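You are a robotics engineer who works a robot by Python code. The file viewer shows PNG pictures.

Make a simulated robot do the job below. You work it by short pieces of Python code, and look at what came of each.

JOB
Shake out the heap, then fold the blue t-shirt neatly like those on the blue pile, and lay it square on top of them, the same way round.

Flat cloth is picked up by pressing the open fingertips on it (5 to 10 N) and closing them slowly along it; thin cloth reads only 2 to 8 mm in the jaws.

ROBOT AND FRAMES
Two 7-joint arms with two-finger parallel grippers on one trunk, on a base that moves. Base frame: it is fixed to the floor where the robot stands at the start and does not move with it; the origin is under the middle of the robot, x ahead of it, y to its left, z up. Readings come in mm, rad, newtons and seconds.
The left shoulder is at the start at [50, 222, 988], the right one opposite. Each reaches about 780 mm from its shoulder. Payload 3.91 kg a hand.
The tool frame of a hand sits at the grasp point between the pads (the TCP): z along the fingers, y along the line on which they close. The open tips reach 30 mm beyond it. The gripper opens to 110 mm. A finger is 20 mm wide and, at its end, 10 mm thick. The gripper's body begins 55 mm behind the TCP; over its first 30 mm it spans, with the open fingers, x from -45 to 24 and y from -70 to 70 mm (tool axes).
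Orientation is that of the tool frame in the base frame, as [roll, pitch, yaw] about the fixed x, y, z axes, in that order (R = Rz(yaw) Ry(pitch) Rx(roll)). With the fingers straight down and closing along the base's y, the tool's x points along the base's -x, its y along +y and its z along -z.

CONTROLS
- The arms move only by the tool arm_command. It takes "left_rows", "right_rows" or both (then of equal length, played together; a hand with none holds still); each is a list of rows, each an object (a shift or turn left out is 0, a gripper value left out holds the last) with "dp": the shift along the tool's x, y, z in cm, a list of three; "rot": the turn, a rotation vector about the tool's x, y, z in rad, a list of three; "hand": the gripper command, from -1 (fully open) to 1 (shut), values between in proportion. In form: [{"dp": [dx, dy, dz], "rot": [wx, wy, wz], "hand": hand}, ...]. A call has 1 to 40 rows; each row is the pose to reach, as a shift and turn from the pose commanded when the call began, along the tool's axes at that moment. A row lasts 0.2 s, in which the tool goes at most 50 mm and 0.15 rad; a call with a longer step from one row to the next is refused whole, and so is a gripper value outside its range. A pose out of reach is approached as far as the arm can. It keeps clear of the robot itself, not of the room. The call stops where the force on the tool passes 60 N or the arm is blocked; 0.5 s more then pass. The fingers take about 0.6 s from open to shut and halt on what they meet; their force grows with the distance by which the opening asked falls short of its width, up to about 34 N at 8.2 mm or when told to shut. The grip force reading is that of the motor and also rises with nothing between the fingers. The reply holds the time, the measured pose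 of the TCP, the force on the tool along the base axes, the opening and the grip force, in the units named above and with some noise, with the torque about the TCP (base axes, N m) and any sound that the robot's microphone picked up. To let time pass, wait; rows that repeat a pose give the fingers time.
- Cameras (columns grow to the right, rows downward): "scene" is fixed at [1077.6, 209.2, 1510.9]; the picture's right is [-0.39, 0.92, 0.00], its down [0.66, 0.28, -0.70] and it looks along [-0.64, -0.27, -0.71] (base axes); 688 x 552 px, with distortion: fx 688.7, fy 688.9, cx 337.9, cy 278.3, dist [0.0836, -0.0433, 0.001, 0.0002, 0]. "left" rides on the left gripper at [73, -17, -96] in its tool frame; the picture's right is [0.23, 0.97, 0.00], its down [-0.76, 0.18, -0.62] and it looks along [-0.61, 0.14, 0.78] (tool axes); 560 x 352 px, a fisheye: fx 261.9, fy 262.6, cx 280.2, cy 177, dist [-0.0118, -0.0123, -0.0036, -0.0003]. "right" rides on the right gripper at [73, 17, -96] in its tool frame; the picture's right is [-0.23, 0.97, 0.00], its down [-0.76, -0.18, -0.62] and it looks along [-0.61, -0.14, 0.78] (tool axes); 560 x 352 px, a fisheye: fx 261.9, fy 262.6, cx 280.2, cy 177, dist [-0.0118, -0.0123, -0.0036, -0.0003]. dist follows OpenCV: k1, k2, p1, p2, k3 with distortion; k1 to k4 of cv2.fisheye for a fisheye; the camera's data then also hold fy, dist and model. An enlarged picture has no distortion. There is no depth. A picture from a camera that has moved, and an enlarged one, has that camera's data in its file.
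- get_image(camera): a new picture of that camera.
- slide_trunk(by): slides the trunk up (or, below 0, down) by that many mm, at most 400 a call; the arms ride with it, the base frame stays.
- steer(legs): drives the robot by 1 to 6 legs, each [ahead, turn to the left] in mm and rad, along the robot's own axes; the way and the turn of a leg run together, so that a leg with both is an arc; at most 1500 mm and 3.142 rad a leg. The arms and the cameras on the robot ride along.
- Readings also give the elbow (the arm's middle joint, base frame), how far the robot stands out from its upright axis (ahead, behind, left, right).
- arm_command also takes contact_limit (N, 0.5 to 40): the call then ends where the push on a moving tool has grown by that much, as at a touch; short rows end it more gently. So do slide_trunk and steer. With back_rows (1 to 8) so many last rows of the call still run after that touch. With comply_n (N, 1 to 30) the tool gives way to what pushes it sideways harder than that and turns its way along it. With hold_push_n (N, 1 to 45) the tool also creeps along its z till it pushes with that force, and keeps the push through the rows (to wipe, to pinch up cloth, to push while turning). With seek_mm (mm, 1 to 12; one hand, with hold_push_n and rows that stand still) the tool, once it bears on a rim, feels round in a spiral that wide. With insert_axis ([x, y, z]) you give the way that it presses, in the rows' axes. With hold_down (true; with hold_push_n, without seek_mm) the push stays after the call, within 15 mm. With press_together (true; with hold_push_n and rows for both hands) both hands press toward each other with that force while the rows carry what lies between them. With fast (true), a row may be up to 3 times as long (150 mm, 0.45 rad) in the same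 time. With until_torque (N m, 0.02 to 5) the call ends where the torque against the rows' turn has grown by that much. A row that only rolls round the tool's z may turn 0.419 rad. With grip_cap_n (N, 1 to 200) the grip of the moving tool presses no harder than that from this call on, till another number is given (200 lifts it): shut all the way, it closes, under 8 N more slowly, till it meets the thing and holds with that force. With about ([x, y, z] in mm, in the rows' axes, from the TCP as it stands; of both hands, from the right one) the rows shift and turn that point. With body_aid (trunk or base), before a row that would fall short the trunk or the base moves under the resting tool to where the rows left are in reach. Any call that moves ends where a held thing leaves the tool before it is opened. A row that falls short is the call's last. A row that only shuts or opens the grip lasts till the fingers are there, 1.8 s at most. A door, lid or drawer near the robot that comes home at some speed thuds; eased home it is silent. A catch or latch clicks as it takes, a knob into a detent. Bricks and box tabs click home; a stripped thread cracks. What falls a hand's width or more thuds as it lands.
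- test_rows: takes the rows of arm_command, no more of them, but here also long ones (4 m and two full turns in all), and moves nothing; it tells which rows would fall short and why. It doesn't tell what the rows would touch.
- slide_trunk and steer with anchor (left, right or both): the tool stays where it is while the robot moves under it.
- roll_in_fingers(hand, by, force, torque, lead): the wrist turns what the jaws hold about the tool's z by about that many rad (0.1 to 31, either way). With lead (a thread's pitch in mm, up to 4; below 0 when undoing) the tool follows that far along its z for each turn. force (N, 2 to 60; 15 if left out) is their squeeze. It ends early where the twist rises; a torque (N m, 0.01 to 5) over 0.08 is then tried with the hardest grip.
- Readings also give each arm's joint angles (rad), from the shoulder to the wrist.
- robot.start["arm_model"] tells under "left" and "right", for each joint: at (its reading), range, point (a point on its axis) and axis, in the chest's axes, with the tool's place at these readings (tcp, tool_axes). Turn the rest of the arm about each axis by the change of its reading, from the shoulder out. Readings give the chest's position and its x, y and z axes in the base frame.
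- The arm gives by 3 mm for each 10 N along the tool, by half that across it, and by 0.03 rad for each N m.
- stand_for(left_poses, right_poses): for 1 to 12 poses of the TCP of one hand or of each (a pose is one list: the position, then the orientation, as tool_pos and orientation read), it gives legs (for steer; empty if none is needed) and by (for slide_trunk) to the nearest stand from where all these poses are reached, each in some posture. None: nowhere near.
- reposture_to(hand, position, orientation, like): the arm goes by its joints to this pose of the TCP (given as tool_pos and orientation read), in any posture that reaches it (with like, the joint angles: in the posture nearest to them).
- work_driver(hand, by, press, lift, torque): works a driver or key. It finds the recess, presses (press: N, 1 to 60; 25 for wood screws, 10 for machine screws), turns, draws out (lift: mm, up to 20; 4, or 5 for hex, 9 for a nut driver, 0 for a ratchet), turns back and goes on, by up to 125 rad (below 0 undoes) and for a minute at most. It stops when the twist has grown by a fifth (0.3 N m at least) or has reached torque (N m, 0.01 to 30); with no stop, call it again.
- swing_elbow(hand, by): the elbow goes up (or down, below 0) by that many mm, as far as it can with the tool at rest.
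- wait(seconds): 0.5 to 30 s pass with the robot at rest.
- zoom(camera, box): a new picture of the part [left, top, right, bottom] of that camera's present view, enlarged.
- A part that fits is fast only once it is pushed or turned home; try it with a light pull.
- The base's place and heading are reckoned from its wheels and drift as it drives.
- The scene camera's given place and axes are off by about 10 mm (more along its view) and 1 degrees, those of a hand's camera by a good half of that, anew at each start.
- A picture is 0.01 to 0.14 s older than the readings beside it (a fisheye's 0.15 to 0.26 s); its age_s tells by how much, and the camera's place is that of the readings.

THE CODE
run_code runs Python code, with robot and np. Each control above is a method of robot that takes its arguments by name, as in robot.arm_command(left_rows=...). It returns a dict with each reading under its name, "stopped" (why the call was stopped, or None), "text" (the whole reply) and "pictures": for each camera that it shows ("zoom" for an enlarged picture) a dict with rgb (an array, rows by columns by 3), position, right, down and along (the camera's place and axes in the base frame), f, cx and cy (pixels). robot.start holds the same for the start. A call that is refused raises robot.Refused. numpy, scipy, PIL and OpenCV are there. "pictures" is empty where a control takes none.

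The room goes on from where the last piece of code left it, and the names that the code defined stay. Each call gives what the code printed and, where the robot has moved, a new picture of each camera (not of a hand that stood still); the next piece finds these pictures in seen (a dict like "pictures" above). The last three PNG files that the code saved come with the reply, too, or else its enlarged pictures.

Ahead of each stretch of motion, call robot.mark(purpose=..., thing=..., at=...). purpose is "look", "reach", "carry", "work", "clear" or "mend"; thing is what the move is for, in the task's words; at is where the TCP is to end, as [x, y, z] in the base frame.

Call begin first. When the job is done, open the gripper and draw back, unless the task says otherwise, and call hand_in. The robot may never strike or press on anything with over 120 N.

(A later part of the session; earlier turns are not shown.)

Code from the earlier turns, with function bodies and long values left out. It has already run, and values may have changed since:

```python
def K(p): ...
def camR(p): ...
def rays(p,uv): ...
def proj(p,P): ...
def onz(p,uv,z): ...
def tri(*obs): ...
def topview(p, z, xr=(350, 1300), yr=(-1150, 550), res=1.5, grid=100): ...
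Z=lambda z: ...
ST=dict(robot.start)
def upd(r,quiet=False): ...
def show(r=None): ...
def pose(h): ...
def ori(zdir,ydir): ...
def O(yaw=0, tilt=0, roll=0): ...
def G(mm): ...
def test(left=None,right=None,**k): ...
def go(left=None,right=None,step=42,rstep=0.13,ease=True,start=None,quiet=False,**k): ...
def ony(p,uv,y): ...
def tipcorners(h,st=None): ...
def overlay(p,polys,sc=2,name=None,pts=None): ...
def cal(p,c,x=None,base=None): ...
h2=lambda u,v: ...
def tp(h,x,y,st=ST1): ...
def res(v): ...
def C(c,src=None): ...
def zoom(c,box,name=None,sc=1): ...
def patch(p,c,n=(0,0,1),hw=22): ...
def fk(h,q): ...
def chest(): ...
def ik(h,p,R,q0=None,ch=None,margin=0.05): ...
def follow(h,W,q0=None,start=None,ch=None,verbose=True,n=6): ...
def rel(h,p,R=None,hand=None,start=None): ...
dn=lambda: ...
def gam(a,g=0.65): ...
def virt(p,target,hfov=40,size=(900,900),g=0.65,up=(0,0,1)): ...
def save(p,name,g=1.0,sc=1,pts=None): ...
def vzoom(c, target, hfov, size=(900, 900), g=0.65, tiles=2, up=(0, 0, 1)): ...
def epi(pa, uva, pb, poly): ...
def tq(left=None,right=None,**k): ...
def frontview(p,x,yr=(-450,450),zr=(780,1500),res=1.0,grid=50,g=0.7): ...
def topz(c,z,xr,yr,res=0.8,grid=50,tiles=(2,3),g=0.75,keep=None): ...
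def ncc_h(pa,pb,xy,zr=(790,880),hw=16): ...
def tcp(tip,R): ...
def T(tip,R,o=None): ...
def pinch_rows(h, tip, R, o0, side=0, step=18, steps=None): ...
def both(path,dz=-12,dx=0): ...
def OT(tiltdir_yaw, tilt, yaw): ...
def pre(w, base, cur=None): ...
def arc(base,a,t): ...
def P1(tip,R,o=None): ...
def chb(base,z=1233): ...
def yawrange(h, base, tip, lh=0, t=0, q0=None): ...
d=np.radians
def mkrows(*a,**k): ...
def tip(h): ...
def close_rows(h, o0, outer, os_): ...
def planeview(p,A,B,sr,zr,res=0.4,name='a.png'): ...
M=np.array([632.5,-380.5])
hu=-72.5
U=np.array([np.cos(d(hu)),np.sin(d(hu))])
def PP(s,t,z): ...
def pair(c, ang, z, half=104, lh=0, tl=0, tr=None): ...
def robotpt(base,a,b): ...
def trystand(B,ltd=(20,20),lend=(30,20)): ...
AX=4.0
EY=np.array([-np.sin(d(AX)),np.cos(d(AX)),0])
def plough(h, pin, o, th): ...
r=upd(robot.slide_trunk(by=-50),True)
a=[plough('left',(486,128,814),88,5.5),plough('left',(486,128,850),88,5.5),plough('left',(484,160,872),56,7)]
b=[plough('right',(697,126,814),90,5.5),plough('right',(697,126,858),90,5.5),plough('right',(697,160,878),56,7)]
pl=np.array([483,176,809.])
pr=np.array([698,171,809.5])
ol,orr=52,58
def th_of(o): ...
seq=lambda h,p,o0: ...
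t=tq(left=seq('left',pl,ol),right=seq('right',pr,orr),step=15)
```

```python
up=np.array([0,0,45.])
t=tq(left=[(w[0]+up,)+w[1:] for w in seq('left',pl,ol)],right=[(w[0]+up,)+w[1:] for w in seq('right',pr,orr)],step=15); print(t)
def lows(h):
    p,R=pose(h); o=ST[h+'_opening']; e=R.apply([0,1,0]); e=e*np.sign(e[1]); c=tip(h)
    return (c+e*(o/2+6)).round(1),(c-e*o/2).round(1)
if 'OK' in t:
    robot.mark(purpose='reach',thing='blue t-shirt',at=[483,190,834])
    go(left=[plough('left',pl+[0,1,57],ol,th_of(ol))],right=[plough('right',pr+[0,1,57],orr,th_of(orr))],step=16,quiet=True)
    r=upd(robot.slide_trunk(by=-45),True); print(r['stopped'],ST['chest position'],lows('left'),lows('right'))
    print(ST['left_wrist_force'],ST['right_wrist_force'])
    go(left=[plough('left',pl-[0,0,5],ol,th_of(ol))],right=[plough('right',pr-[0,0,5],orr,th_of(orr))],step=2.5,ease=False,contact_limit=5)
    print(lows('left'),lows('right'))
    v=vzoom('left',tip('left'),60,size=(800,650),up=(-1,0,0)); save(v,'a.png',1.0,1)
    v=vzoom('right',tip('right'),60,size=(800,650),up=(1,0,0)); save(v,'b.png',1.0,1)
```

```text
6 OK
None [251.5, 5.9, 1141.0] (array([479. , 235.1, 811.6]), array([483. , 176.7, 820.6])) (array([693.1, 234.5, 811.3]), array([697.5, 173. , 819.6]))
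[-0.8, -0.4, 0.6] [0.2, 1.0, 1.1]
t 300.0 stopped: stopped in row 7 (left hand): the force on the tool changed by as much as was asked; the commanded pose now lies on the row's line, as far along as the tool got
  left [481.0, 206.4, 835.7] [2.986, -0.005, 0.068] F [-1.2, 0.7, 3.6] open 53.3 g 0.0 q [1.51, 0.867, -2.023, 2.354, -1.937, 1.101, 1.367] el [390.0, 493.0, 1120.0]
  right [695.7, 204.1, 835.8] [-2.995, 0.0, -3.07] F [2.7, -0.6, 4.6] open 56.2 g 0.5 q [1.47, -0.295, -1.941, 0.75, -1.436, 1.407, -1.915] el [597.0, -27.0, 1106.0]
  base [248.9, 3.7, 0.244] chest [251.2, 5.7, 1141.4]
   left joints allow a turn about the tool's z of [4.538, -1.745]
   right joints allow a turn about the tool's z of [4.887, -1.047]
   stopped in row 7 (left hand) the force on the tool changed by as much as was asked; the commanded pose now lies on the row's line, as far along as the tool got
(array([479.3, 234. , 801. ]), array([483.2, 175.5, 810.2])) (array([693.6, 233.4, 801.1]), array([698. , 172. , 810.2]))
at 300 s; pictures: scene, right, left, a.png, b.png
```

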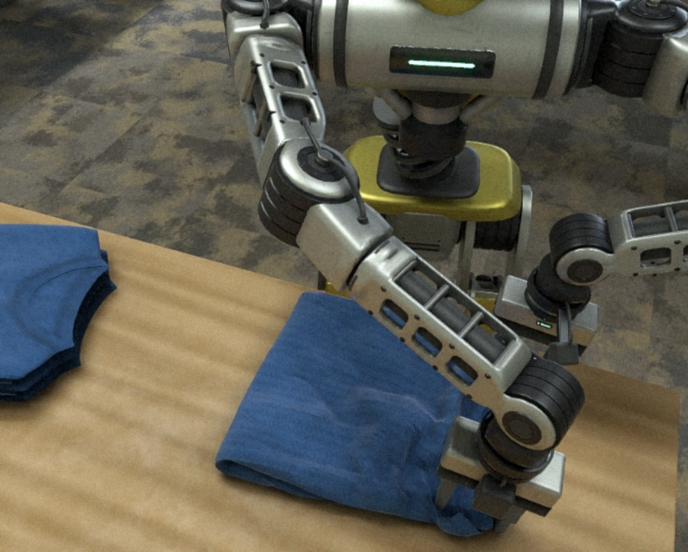

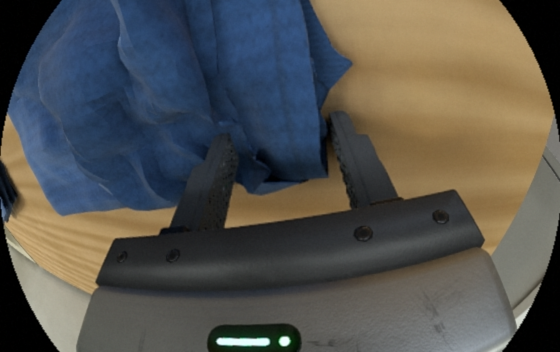

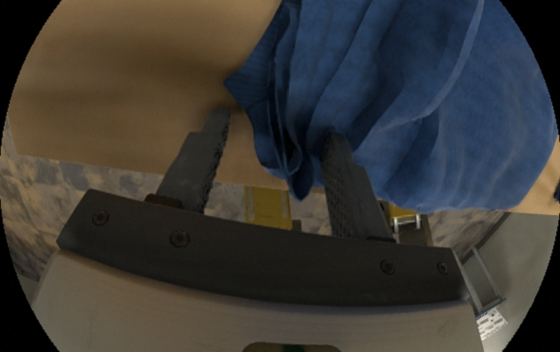

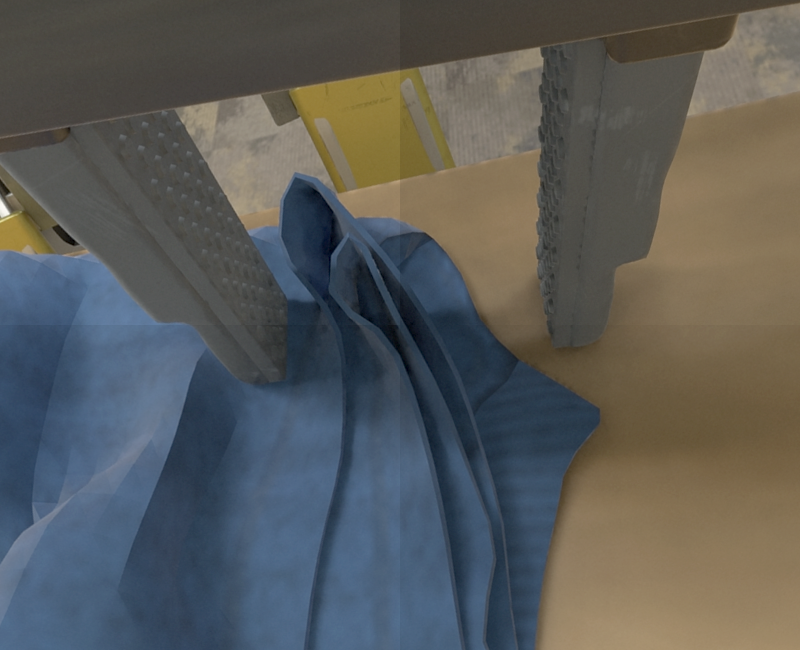

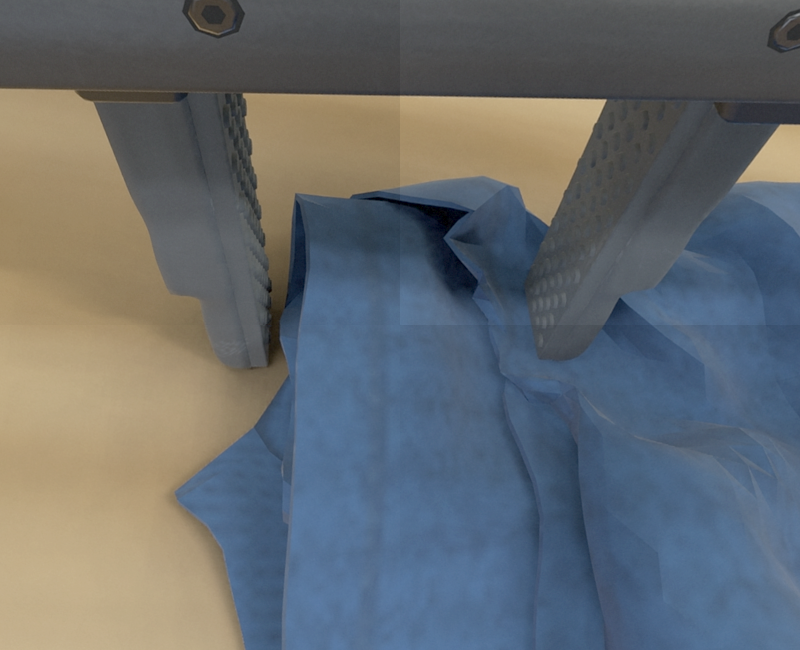

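```python
def prow(h,pin,o,cmd):
    th=th_of(o); p=np.array([pin[0],pin[1],800.6+(o+6)*np.sin(d(th))]); w=plough(h,p,o,th)
    return rel(h,w[0],w[1],cmd)
Lr=[prow('left',pl,o,o) for o in np.linspace(49,15,9)]+[prow('left',pl,10,0)]*4
Rw=[prow('right',pr,o,o) for o in np.linspace(52,15,9)]+[prow('right',pr,10,0)]*4
print(robot.test_rows(left_rows=Lr,right_rows=Rw)['text'][:150])
robot.mark(purpose='reach',thing='blue t-shirt',at=[483,192,833])
r=upd(robot.arm_command(left_rows=Lr,right_rows=Rw,hold_push_n=6))
print(lows('left'),lows('right'))
v=vzoom('left',tip('left'),60,size=(800,650),up=(-1,0,0)); save(v,'a.png',1.0,1)
v=vzoom('right',tip('right'),60,size=(800,650),up=(1,0,0)); save(v,'b.png',1.0,1)
zs=zoom('scene',[380,400,540,545]); save(zs,'c.png',0.6,1)
```

```text
every row is in reach
t 302.2 stopped: None
  left [481.7, 197.5, 835.2] [2.777, 0.005, 0.072] F [-2.8, 6.2, 5.8] open 18.9 g 2.1 q [1.452, 0.984, -1.997, 2.328, -1.847, 0.906, 1.178] el [358.0, 508.0, 1112.0]
  right [696.1, 191.9, 834.7] [-2.815, 0.004, -3.07] F [-1.5, 3.4, 8.2] open 20.0 g 3.3 q [1.426, -0.426, -2.007, 0.529, -1.45, 1.564, -1.997] el [572.0, 2.0, 1095.0]
  base [248.9, 3.8, 0.244] chest [250.8, 6.2, 1141.5]
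   right hand out of reach, approached as far as the arm can row 8 (row 8: joint 2 at its end (1 is at the shoulder); short by 0.0 mm and 0.035 rad)
   left joints allow a turn about the tool's z of [4.363, -1.92]
   right joints allow a turn about the tool's z of [5.061, -0.873]
(array([481.3, 201.2, 801.7]), array([483. , 178. , 810.5])) (array([695.8, 197.4, 801.2]), array([697.6, 172.9, 809.5]))
at 303 s; pictures: scene, right, left, a.png, b.png, c.png
```

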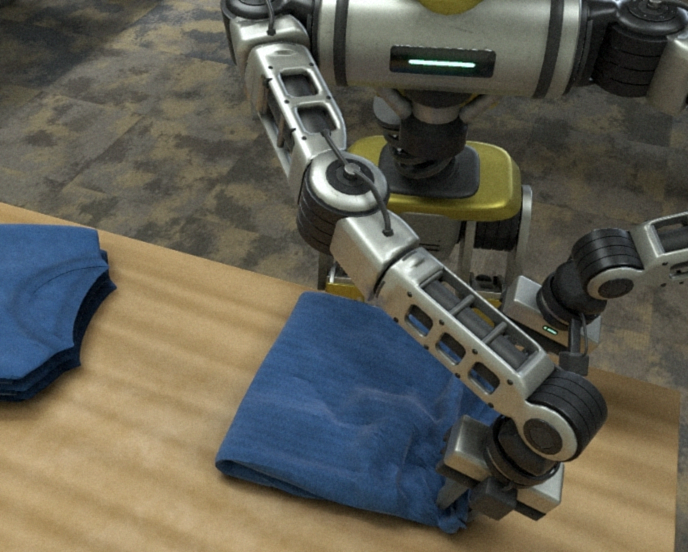

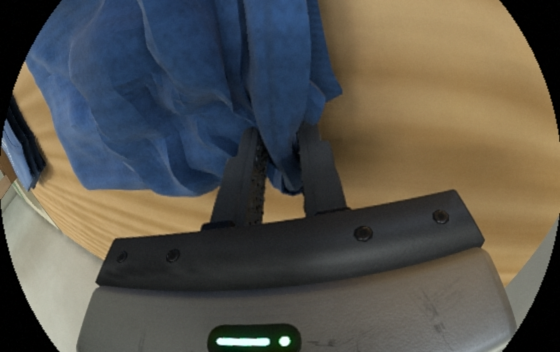

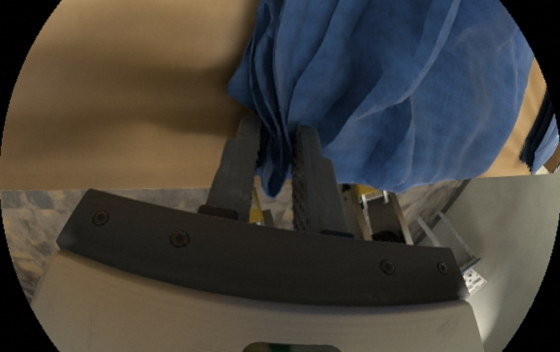

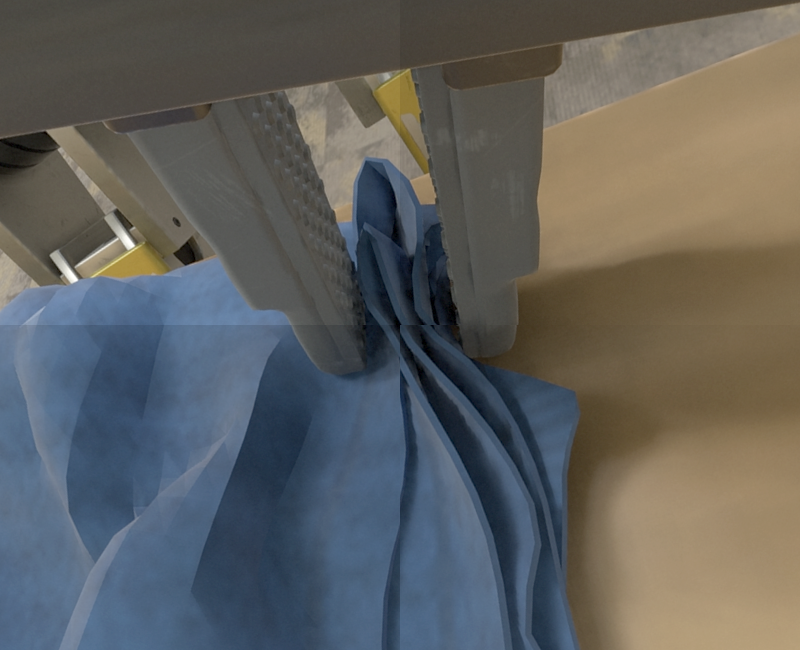

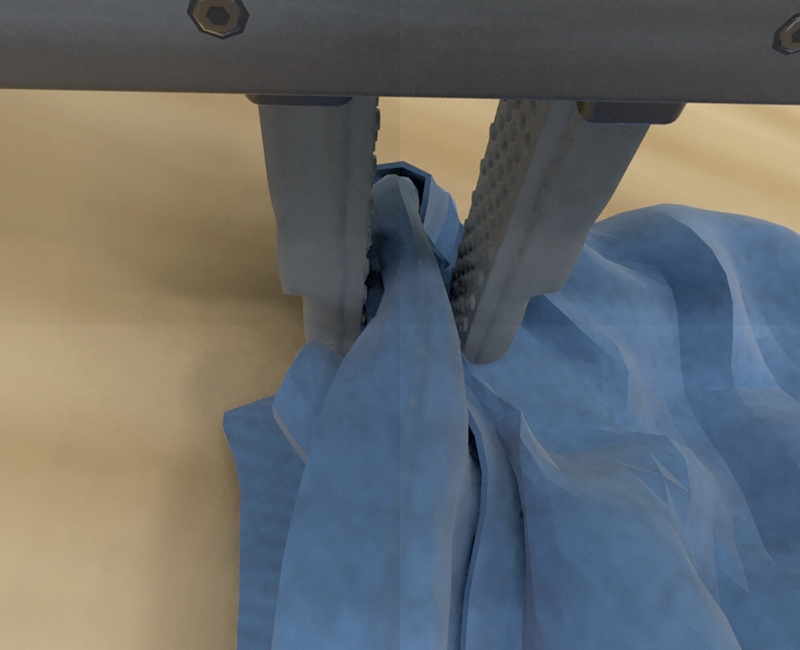

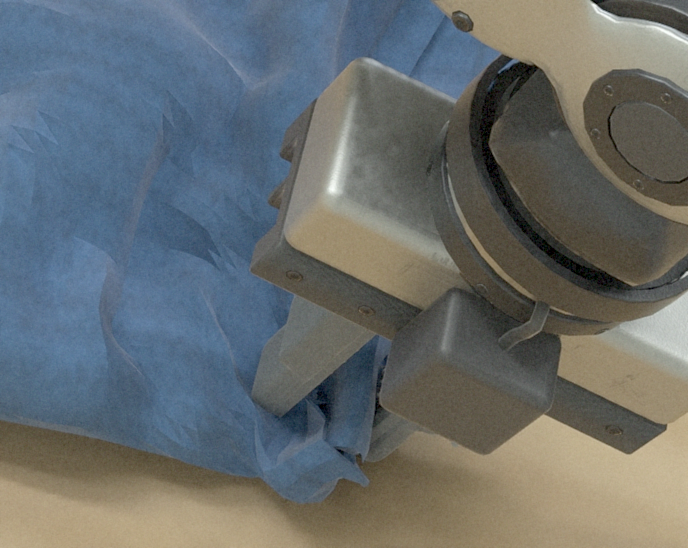

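```python
def fin(h):
    p,R=pose(h); o0=ST[h+'_opening']; e=R.apply([0,1,0]); e=e*np.sign(e[1]); rows=[]
    for o,c in ((15,15),(11,0),(9,0),(9,0),(9,0)):
        q=p-EY*(o0-o)/2+np.array([0,0,e[2]*(o0-o)/2-0.8]); rows.append(rel(h,q,R,c))
    return rows
Lr,Rw=fin('left'),fin('right')
print(robot.test_rows(left_rows=Lr,right_rows=Rw)['text'][:150])
r=upd(robot.arm_command(left_rows=Lr,right_rows=Rw,hold_push_n=6))
print(lows('left'),lows('right'))
robot.mark(purpose='carry',thing='blue t-shirt',at=[486,170,895])
RLa=OT(AX-90,12,AX+180); RRa=OT(AX-90,12,AX)
go(left=[T((484,168,865),RLa,0)],right=[T((698,163,865),RRa,0)],step=14)
v=vzoom('left',tip('left')+[15,0,-20],75,size=(800,650),up=(-1,0,0)); save(v,'a.png',1.0,1)
v=vzoom('right',tip('right')+[-15,0,-20],75,size=(800,650),up=(1,0,0)); save(v,'b.png',1.0,1)
zs=zoom('scene',[340,340,560,545]); save(zs,'c.png',0.6,1)
```

```text
every row is in reach
t 304.3 stopped: None
  left [481.9, 191.1, 833.9] [2.768, 0.005, 0.073] F [-0.3, 1.9, 5.2] open 8.1 g 10.4 q [1.44, 0.967, -1.991, 2.327, -1.861, 0.899, 1.201] el [363.0, 506.0, 1110.0]
  right [696.4, 187.0, 838.1] [-2.81, -0.005, -3.068] F [-1.5, -1.2, 8.5] open 7.4 g 27.7 q [1.372, -0.384, -1.796, 0.562, -1.676, 1.641, -1.99] el [577.0, -7.0, 1084.0]
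  base [248.9, 3.7, 0.244] chest [250.7, 5.7, 1141.8]
   left_mean force [-0.35, 1.84, 4.87]
   right_mean force [-1.24, -0.73, 9.2]
   left joints allow a turn about the tool's z of [4.363, -1.745]
   right joints allow a turn about the tool's z of [4.887, -1.047]
(array([481.9, 189.5, 802.3]), array([482.8, 176.4, 807.4])) (array([696.3, 186.4, 806.6]), array([697.2, 173.8, 810.9]))
t 305.9 stopped: None
  left [484.0, 174.2, 892.7] [2.937, -0.002, 0.066] F [-0.9, -0.4, 1.5] open 5.2 g 34.4 q [1.595, 0.813, -1.878, 2.417, -1.754, 1.166, 1.431] el [406.0, 484.0, 1141.0]
  right [698.2, 168.7, 891.7] [-2.936, 0.003, -3.077] F [1.2, 0.9, -0.2] open 6.7 g 25.8 q [1.496, -0.127, -1.696, 1.005, -1.625, 1.632, -1.817] el [623.0, -69.0, 1117.0]
  base [248.9, 3.7, 0.244] chest [251.4, 5.8, 1141.8]
   left joints allow a turn about the tool's z of [4.363, -1.571]
   right joints allow a turn about the tool's z of [4.887, -1.047]
at 306 s; pictures: scene, right, left, a.png, b.png, c.png
```

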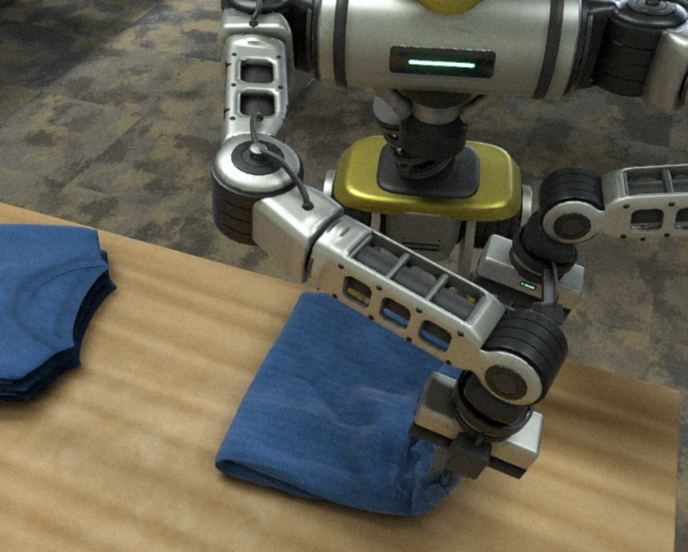

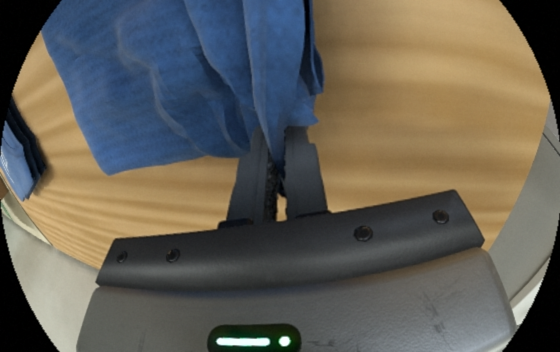

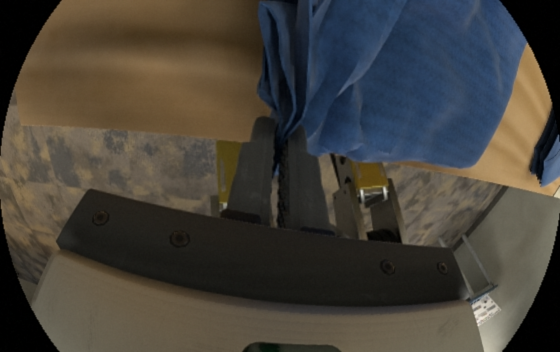

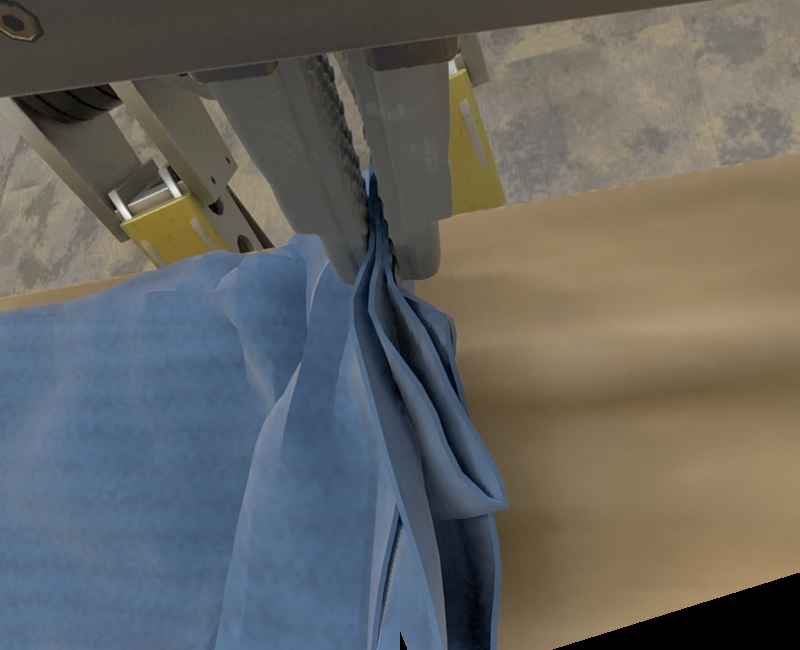

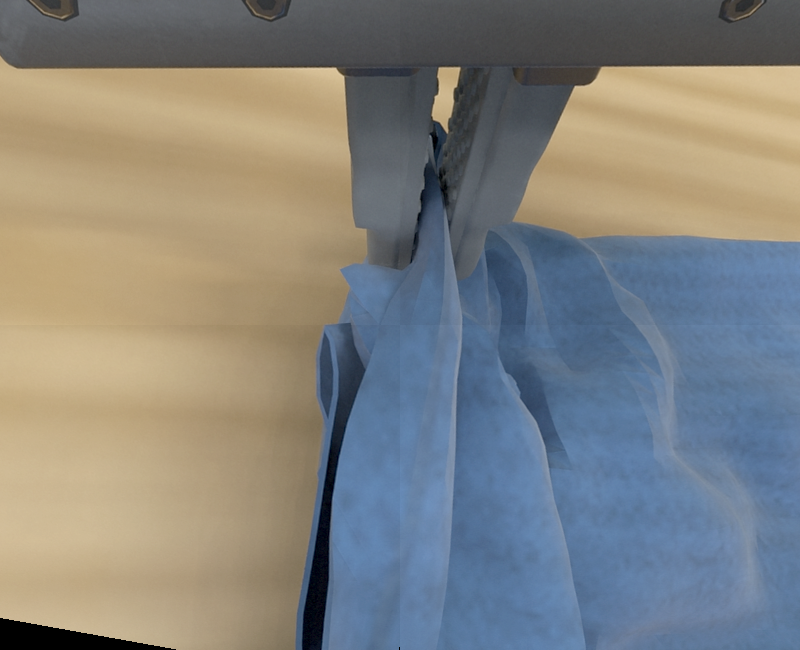

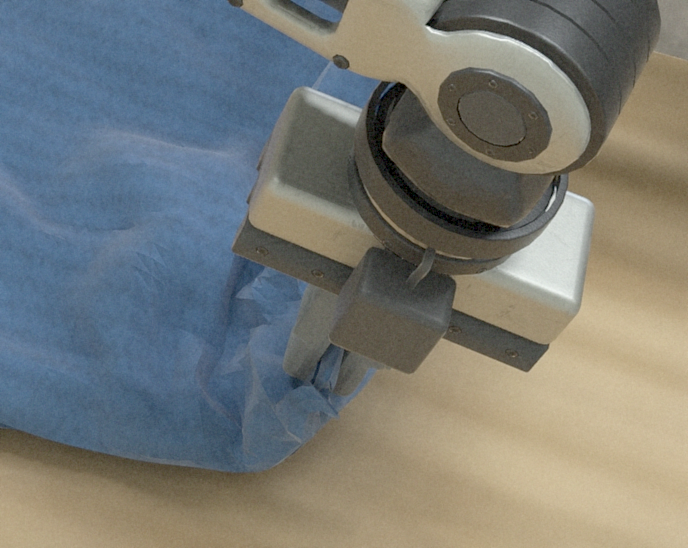

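```python
RLb=O(AX+180,0,0); RRb=O(AX,0,0)
a=[T((488,120,925),OT(AX-90,6,AX+180),0),T((494,50,985),RLb,0)]
b=[T((701,125,925),OT(AX-90,6,AX),0),T((707,60,985),RRb,0)]
t=tq(left=a,right=b,step=18); print(t)
if 'OK' in t:
    rows=mkrows({'left':a,'right':b},step=18)
    for rr in rows.values():
        for x in rr: x['hand']=1.0
    upd(robot.arm_command(**rows))
    v=vzoom('left',tip('left')+[25,0,-25],75,size=(800,650),up=(-1,0,0)); save(v,'a.png',1.0,1)
    v=vzoom('right',tip('right')+[-25,0,-25],75,size=(800,650),up=(1,0,0)); save(v,'b.png',1.0,1)
    zs=zoom('scene',[200,200,500,500]); save(zs,'c.png',0.6,2)
```

```text
11 OK
t 308.9 stopped: None
  left [494.7, 50.1, 1015.1] [3.136, 0.005, 0.07] F [-1.5, 0.3, 0.8] open 5.2 g 33.6 q [1.894, 0.19, -1.571, 2.138, -1.264, 1.447, 1.751] el [508.0, 338.0, 1233.0]
  right [706.4, 60.4, 1015.1] [-3.14, 0.0, -3.074] F [-0.4, -1.9, 0.6] open 6.7 g 25.2 q [1.672, 0.393, -1.489, 1.578, -1.477, 1.693, -1.766] el [651.0, -220.0, 1169.0]
  base [248.9, 3.7, 0.244] chest [251.4, 5.9, 1138.7]
   left joints allow a turn about the tool's z of [4.712, -1.92]
   right joints allow a turn about the tool's z of [4.712, -1.222]
at 309 s; pictures: scene, right, left, a.png, b.png, c.png
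```

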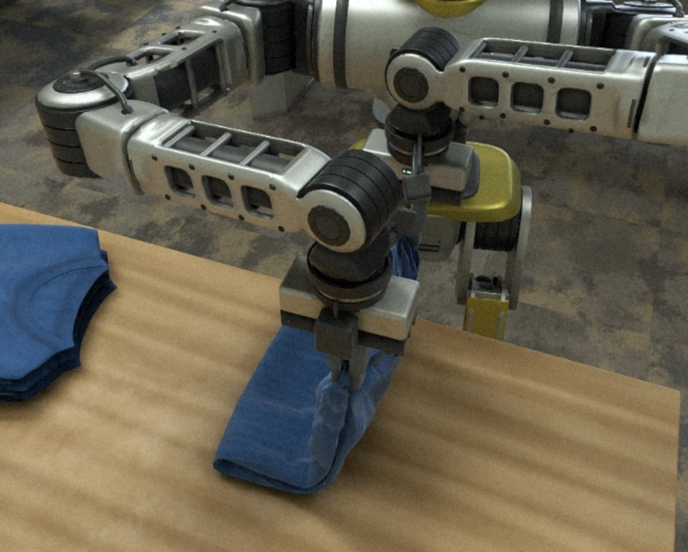

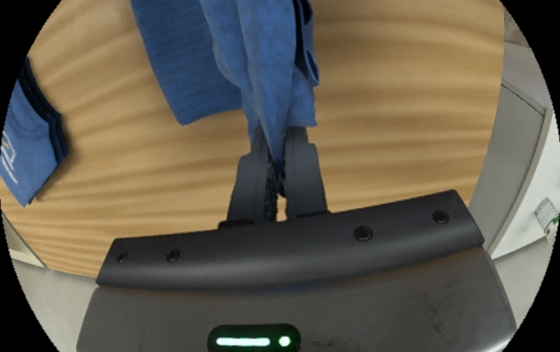

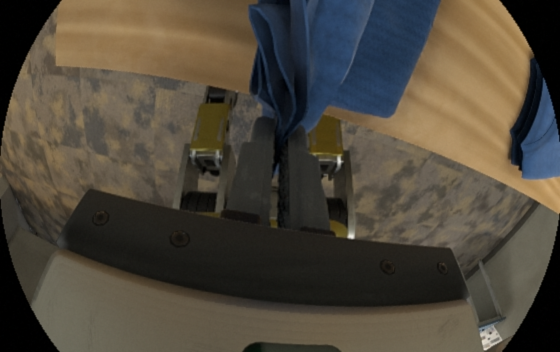

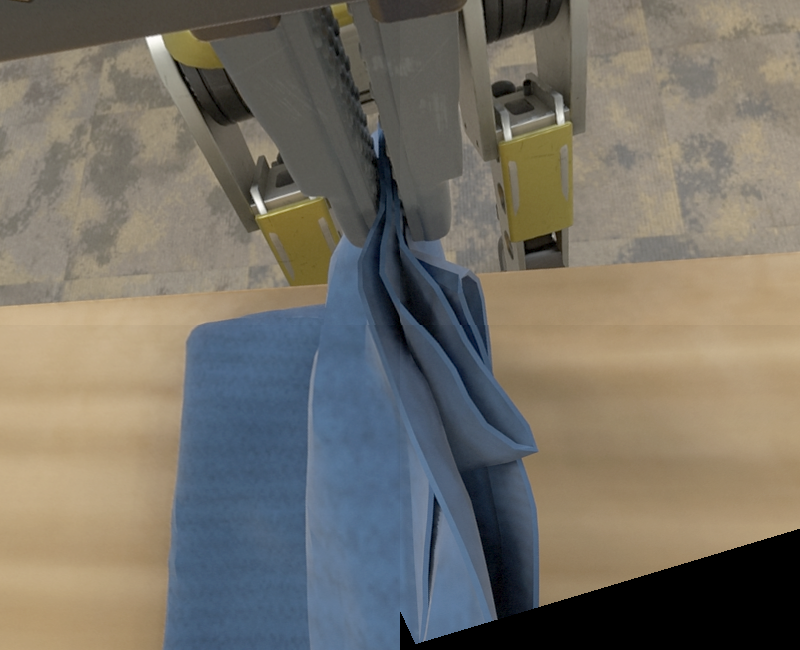

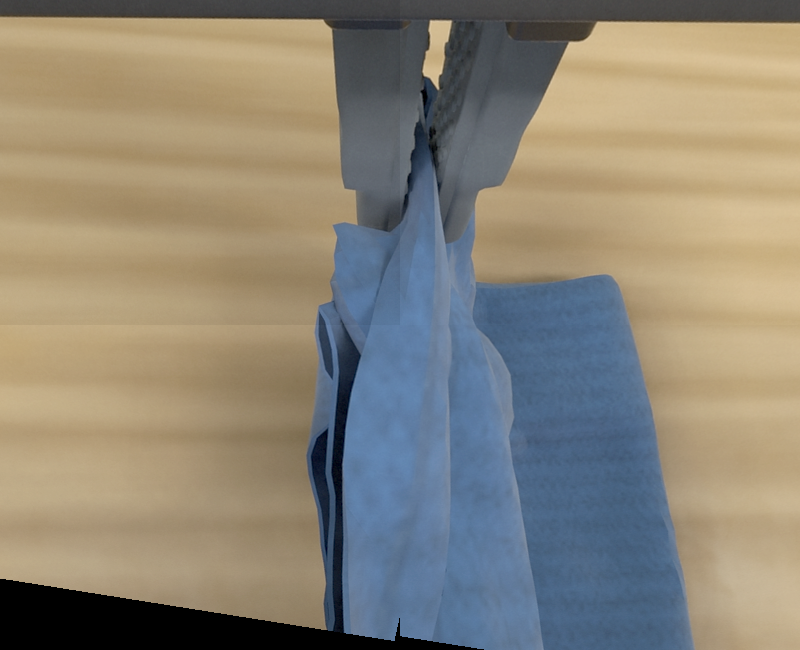

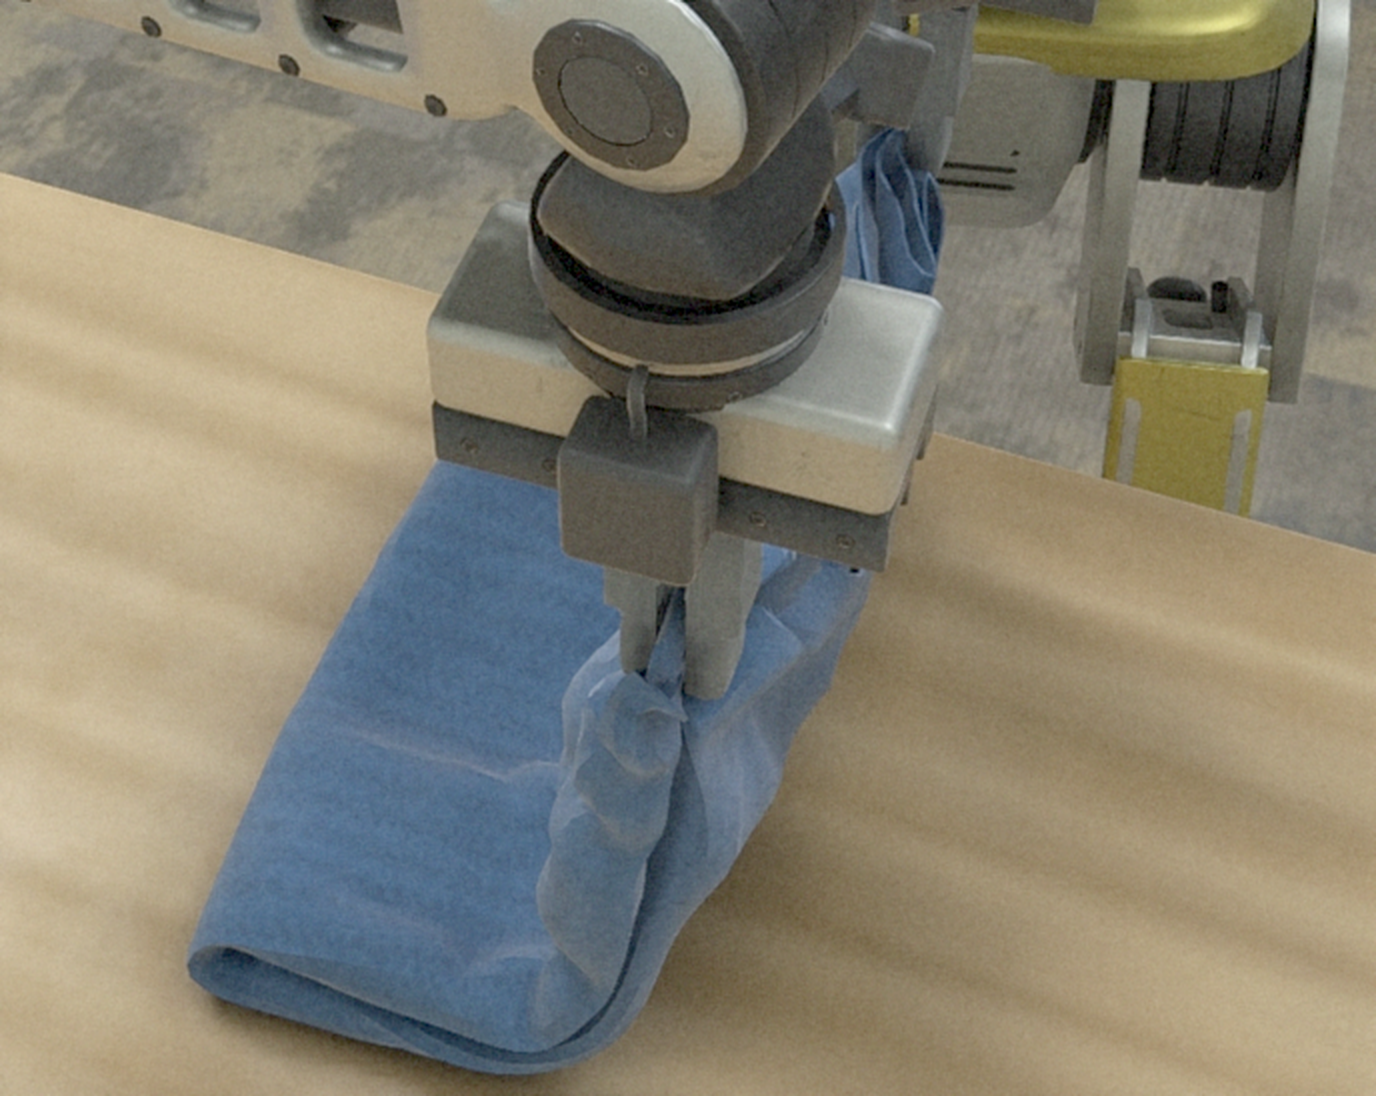

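```python
robot.mark(purpose='carry',thing='blue t-shirt',at=[612,205,1220])
r=upd(robot.slide_trunk(by=93),True); print(r['stopped'],ST['chest position'],tip('left'),tip('right'))
cur=ST['robot x, y, heading']; hd=np.degrees(cur[2])
W=[pair((602,55),AX-1,1140,106.5),pair(robotpt(cur,375,-25),hd-40,1190,106.5),pair(robotpt(cur,400,0),hd-90,1195,106.5)]
a=[w[0] for w in W]; b=[w[1] for w in W]
# keep the grips the same distance apart along the turn
W2=[pair((602,55),AX-1,1135,106.5)]
for f in np.linspace(0.2,1,5):
    c=np.array([602,55])*(1-f)+robotpt(cur,400,0)*f; W2.append(pair(c,AX-1+(hd-90-AX+1)*f,1135+60*min(1,f*2.5),106.5))
a=[w[0] for w in W2]; b=[w[1] for w in W2]
t=tq(left=a,right=b,step=25,rstep=0.1); print(t)
if 'OK' in t:
    rows=mkrows({'left':a,'right':b},step=25,rstep=0.1)
    upd(robot.arm_command(**rows))
    zs=zoom('scene',[200,60,520,500]); save(zs,'c.png',0.6,2)
```

```text
None [251.6, 5.9, 1234.6] [ 494.602   50.318 1076.901] [ 706.747   59.788 1077.2  ]
18 OK
t 315.2 stopped: None
  left [610.6, 203.0, 1226.7] [-3.136, 0.002, -1.321] F [-0.1, -1.6, 0.7] open 4.8 g 33.5 q [2.0, 0.55, -1.499, 1.737, -1.157, 1.792, -0.325] el [443.0, 427.0, 1345.0]
  right [662.0, -3.3, 1224.8] [3.136, -0.002, 1.819] F [1.2, 0.6, 1.1] open 6.3 g 24.5 q [2.082, 0.579, -1.606, 1.756, -1.107, 1.726, -0.363] el [611.0, -283.0, 1360.0]
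  base [248.9, 3.7, 0.244] chest [251.4, 5.7, 1234.0]
   left joints allow a turn about the tool's z of [2.618, -3.84]
   right joints allow a turn about the tool's z of [3.84, -2.618]
at 315 s; pictures: scene, right, left, c.png
```

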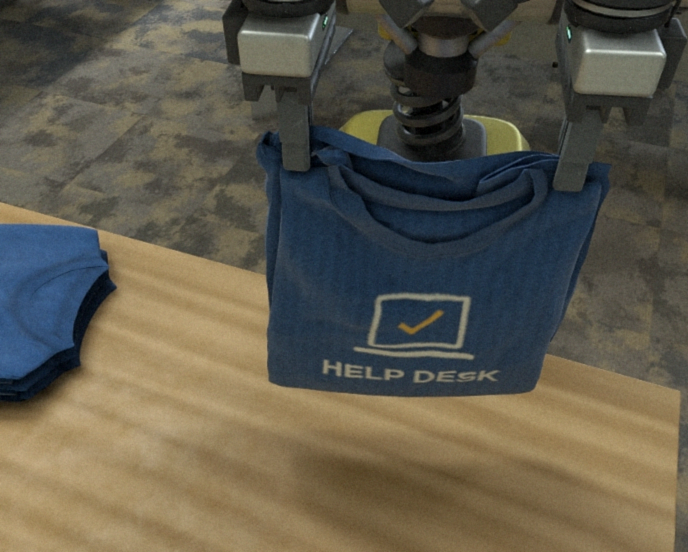

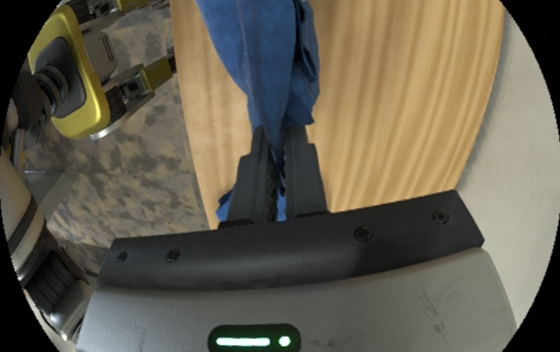

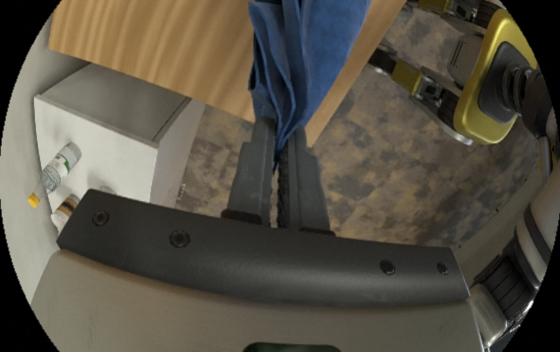

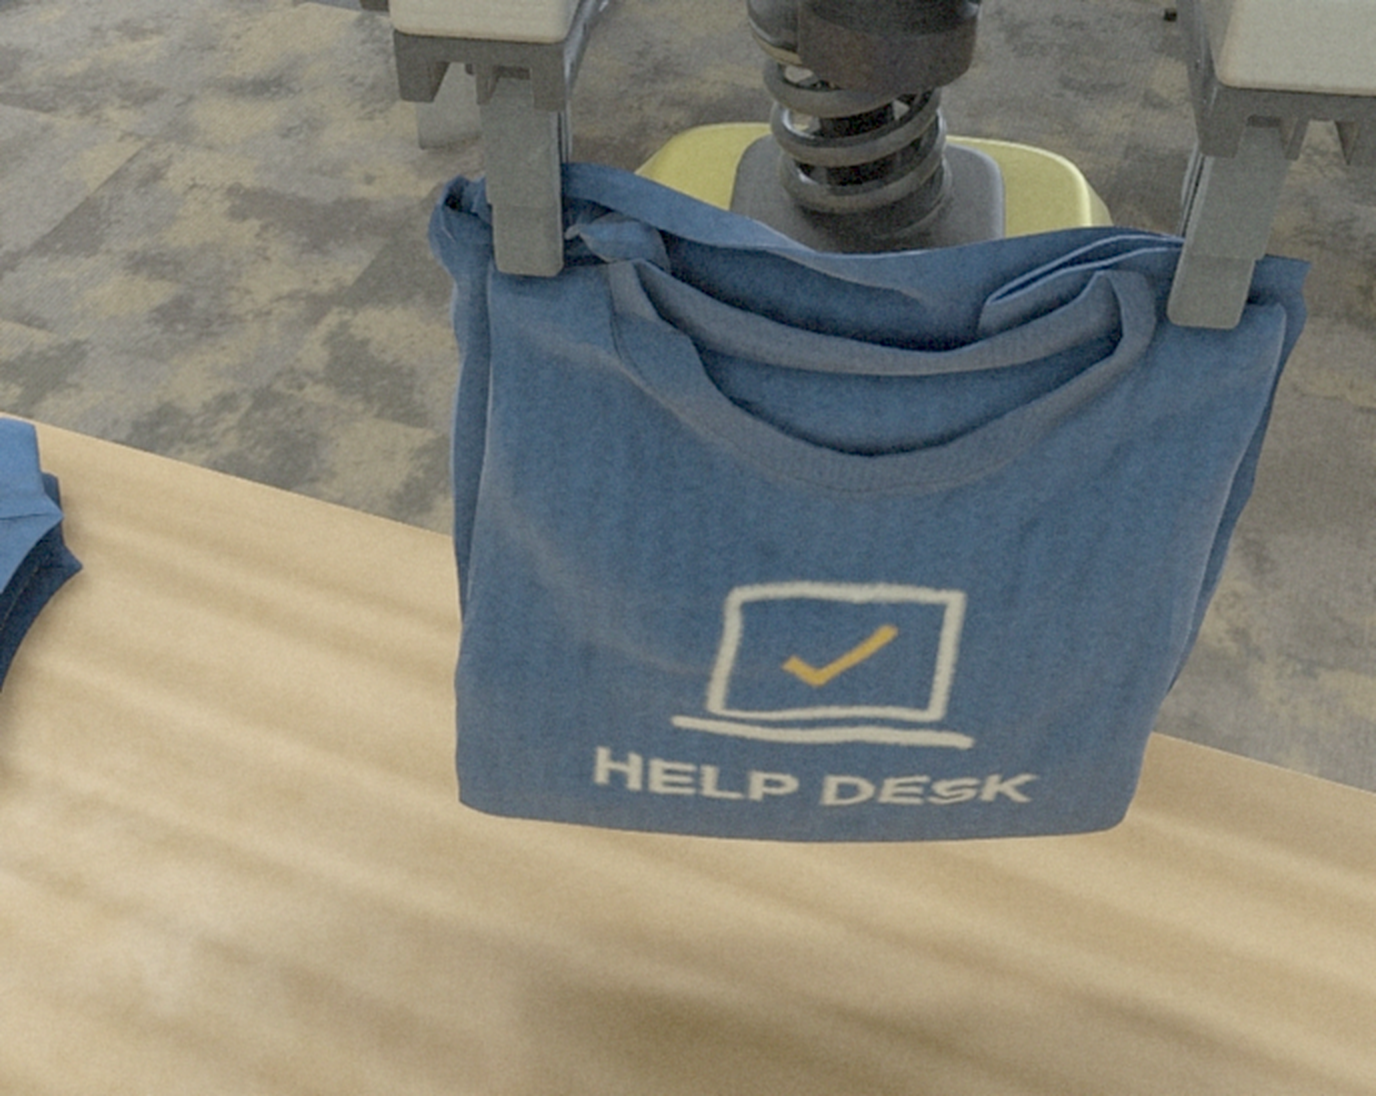

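```python
A_,B_=tip('right'),tip('left'); n=np.array([np.cos(cur[2]),np.sin(cur[2])])
print(A_,B_)
zs=zoom('scene',[230,90,640,420])
planeview(zs,A_[:2]+8*n,B_[:2]+8*n,(-70,290),(860,1260),res=0.4,name='a.png')
for B in ((238,-300,-45),(238,-270,-45),(238,-250,-45),(238,-250,-38),(238,-220,-45),(238,-280,-38)):
    for le in ((35,30),(30,20)):
        Bq=(B[0],B[1],d(B[2])); W=[]
        for (s,z_,l) in ((290,1195,(20,20)),(290,1140,(20,20)),(170,1075,(25,20)),(60,950,le),(10,875,le),(-40,900,le)):
            a,b=pair(M+s*U,hu-90,z_,106,hu,l[0],l[1]); W.append((pre(a,Bq),pre(b,Bq)))
        print(B,le,tq(left=[w[0] for w in W],right=[w[1] for w in W]))
```

```text
[ 662.148   -3.201 1194.801] [ 610.748  203.1   1196.701]
(238, -300, -45) (35, 30) 21 right hand would fall short: row 20, 21 (row 20: the arm would meet the robot's body; short by 25.0 mm and 0.0 rad; no clear posture reaches the last pose from here; it d
(238, -300, -45) (30, 20) 21 OK
(238, -270, -45) (35, 30) 21 OK
(238, -270, -45) (30, 20) 21 OK
(238, -250, -45) (35, 30) 21 OK
(238, -250, -45) (30, 20) 21 OK
(238, -250, -38) (35, 30) 22 left hand would fall short: row 7, 8, 9, 10 (row 7: the arm is stretched; short by 26.0 mm and 0.07 rad; another posture of the arm reaches the last pose; with body_aid t
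(238, -250, -38) (30, 20) 22 left hand would fall short: row 7, 8, 9, 10 (row 7: the arm is stretched; short by 25.0 mm and 0.07 rad; another posture of the arm reaches the last pose; with body_aid t
(238, -220, -45) (35, 30) 22 left hand would fall short: row 7, 8, 9, 10 (row 7: the arm is stretched; short by 15.0 mm and 0.035 rad; another posture of the arm reaches the last pose; with body_aid 
(238, -220, -45) (30, 20) 21 left hand would fall short: row 7, 8, 9 (row 7: the arm is stretched; short by 26.0 mm and 0.07 rad; another posture of the arm reaches the last pose; with body_aid the r
(238, -280, -38) (35, 30) 21 left hand would fall short: row 7 (row 7: the arm is stretched; short by 7.0 mm and 0.035 rad; another posture of the arm reaches the last pose; with body_aid the robot l
(238, -280, -38) (30, 20) 21 left hand would fall short: row 7 (row 7: joint 4 at its end (1 is at the shoulder); short by 7.0 mm and 0.017 rad; another posture of the arm reaches the last pose; with
at 316 s; pictures: scene, a.png
```

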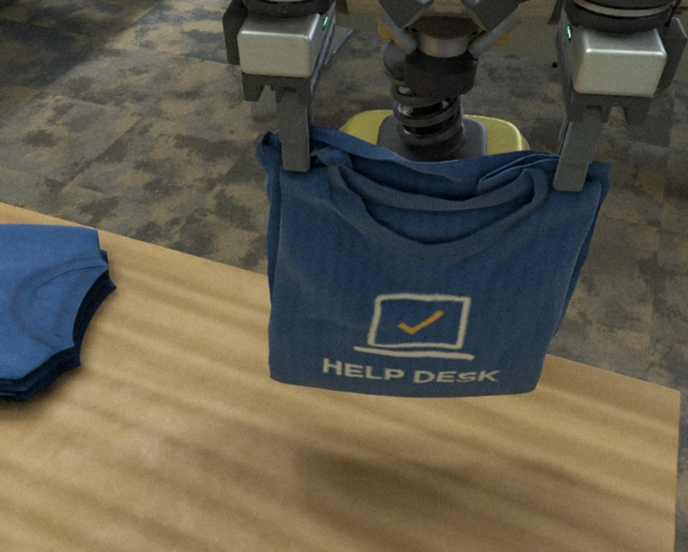

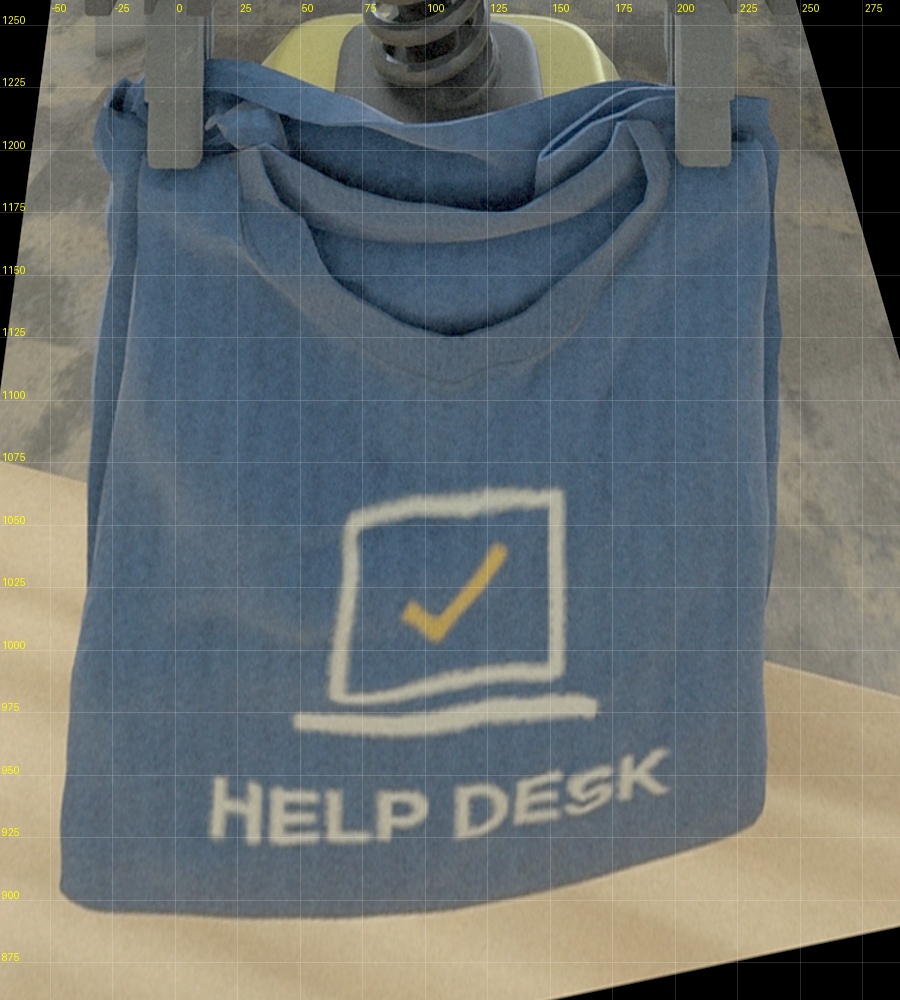

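```python
legs=[[-25,d(-112)],[190,0],[105,d(53)]]
b=cur
for l in legs: b=arc(b,*l); print(np.round(b[:2]),np.degrees(b[2]))
robot.mark(purpose='carry',thing='blue t-shirt',at=[597,-473,1226])
r=upd(robot.steer(legs=[[float(x),float(y)] for x,y in legs]))
print(tip('left'),tip('right'))
```

```text
[233.  18.] -98.01982979880792
[ 207. -170.] -98.01982979880792
[ 239. -266.] -45.01982979880792
t 324.8 stopped: None
  left [584.9, -481.4, 1226.7] [-3.135, 0.002, -2.384] F [0.3, 0.3, 0.2] open 4.8 g 33.8 q [1.998, 0.552, -1.497, 1.737, -1.159, 1.792, -0.325] el [700.0, -226.0, 1345.0]
  right [429.3, -626.4, 1225.5] [3.138, 0.0, 0.757] F [0.3, -1.0, 1.6] open 6.3 g 24.6 q [2.08, 0.578, -1.602, 1.754, -1.107, 1.73, -0.363] el [161.0, -718.0, 1360.0]
  base [237.5, -264.8, -0.816] chest [237.7, -263.5, 1234.0]
[ 585.079 -481.502 1196.701] [ 429.374 -626.478 1195.5  ]
at 325 s; pictures: scene, right, left
```

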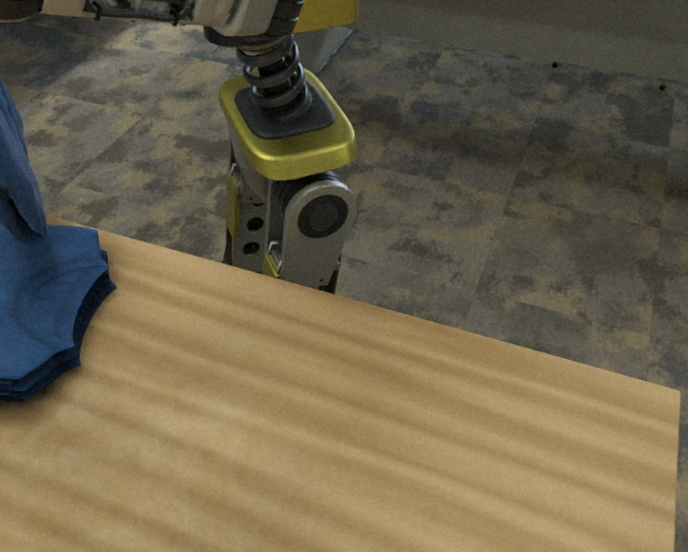

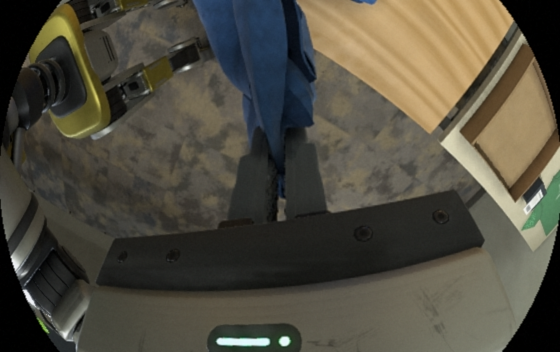

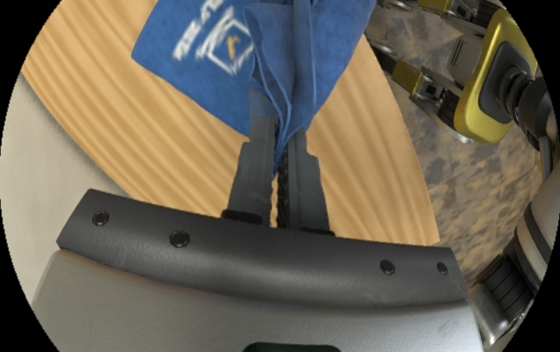

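```python
topz('left',854,(430,920),(-780,-280),res=0.55).save('a.png')
topz('right',854,(380,760),(-820,-450),res=0.55).save('b.png')
topz('scene',854,(430,920),(-780,-280),res=0.55).save('c.png')
```

```text
at 326 s; pictures: a.png, b.png, c.png
```

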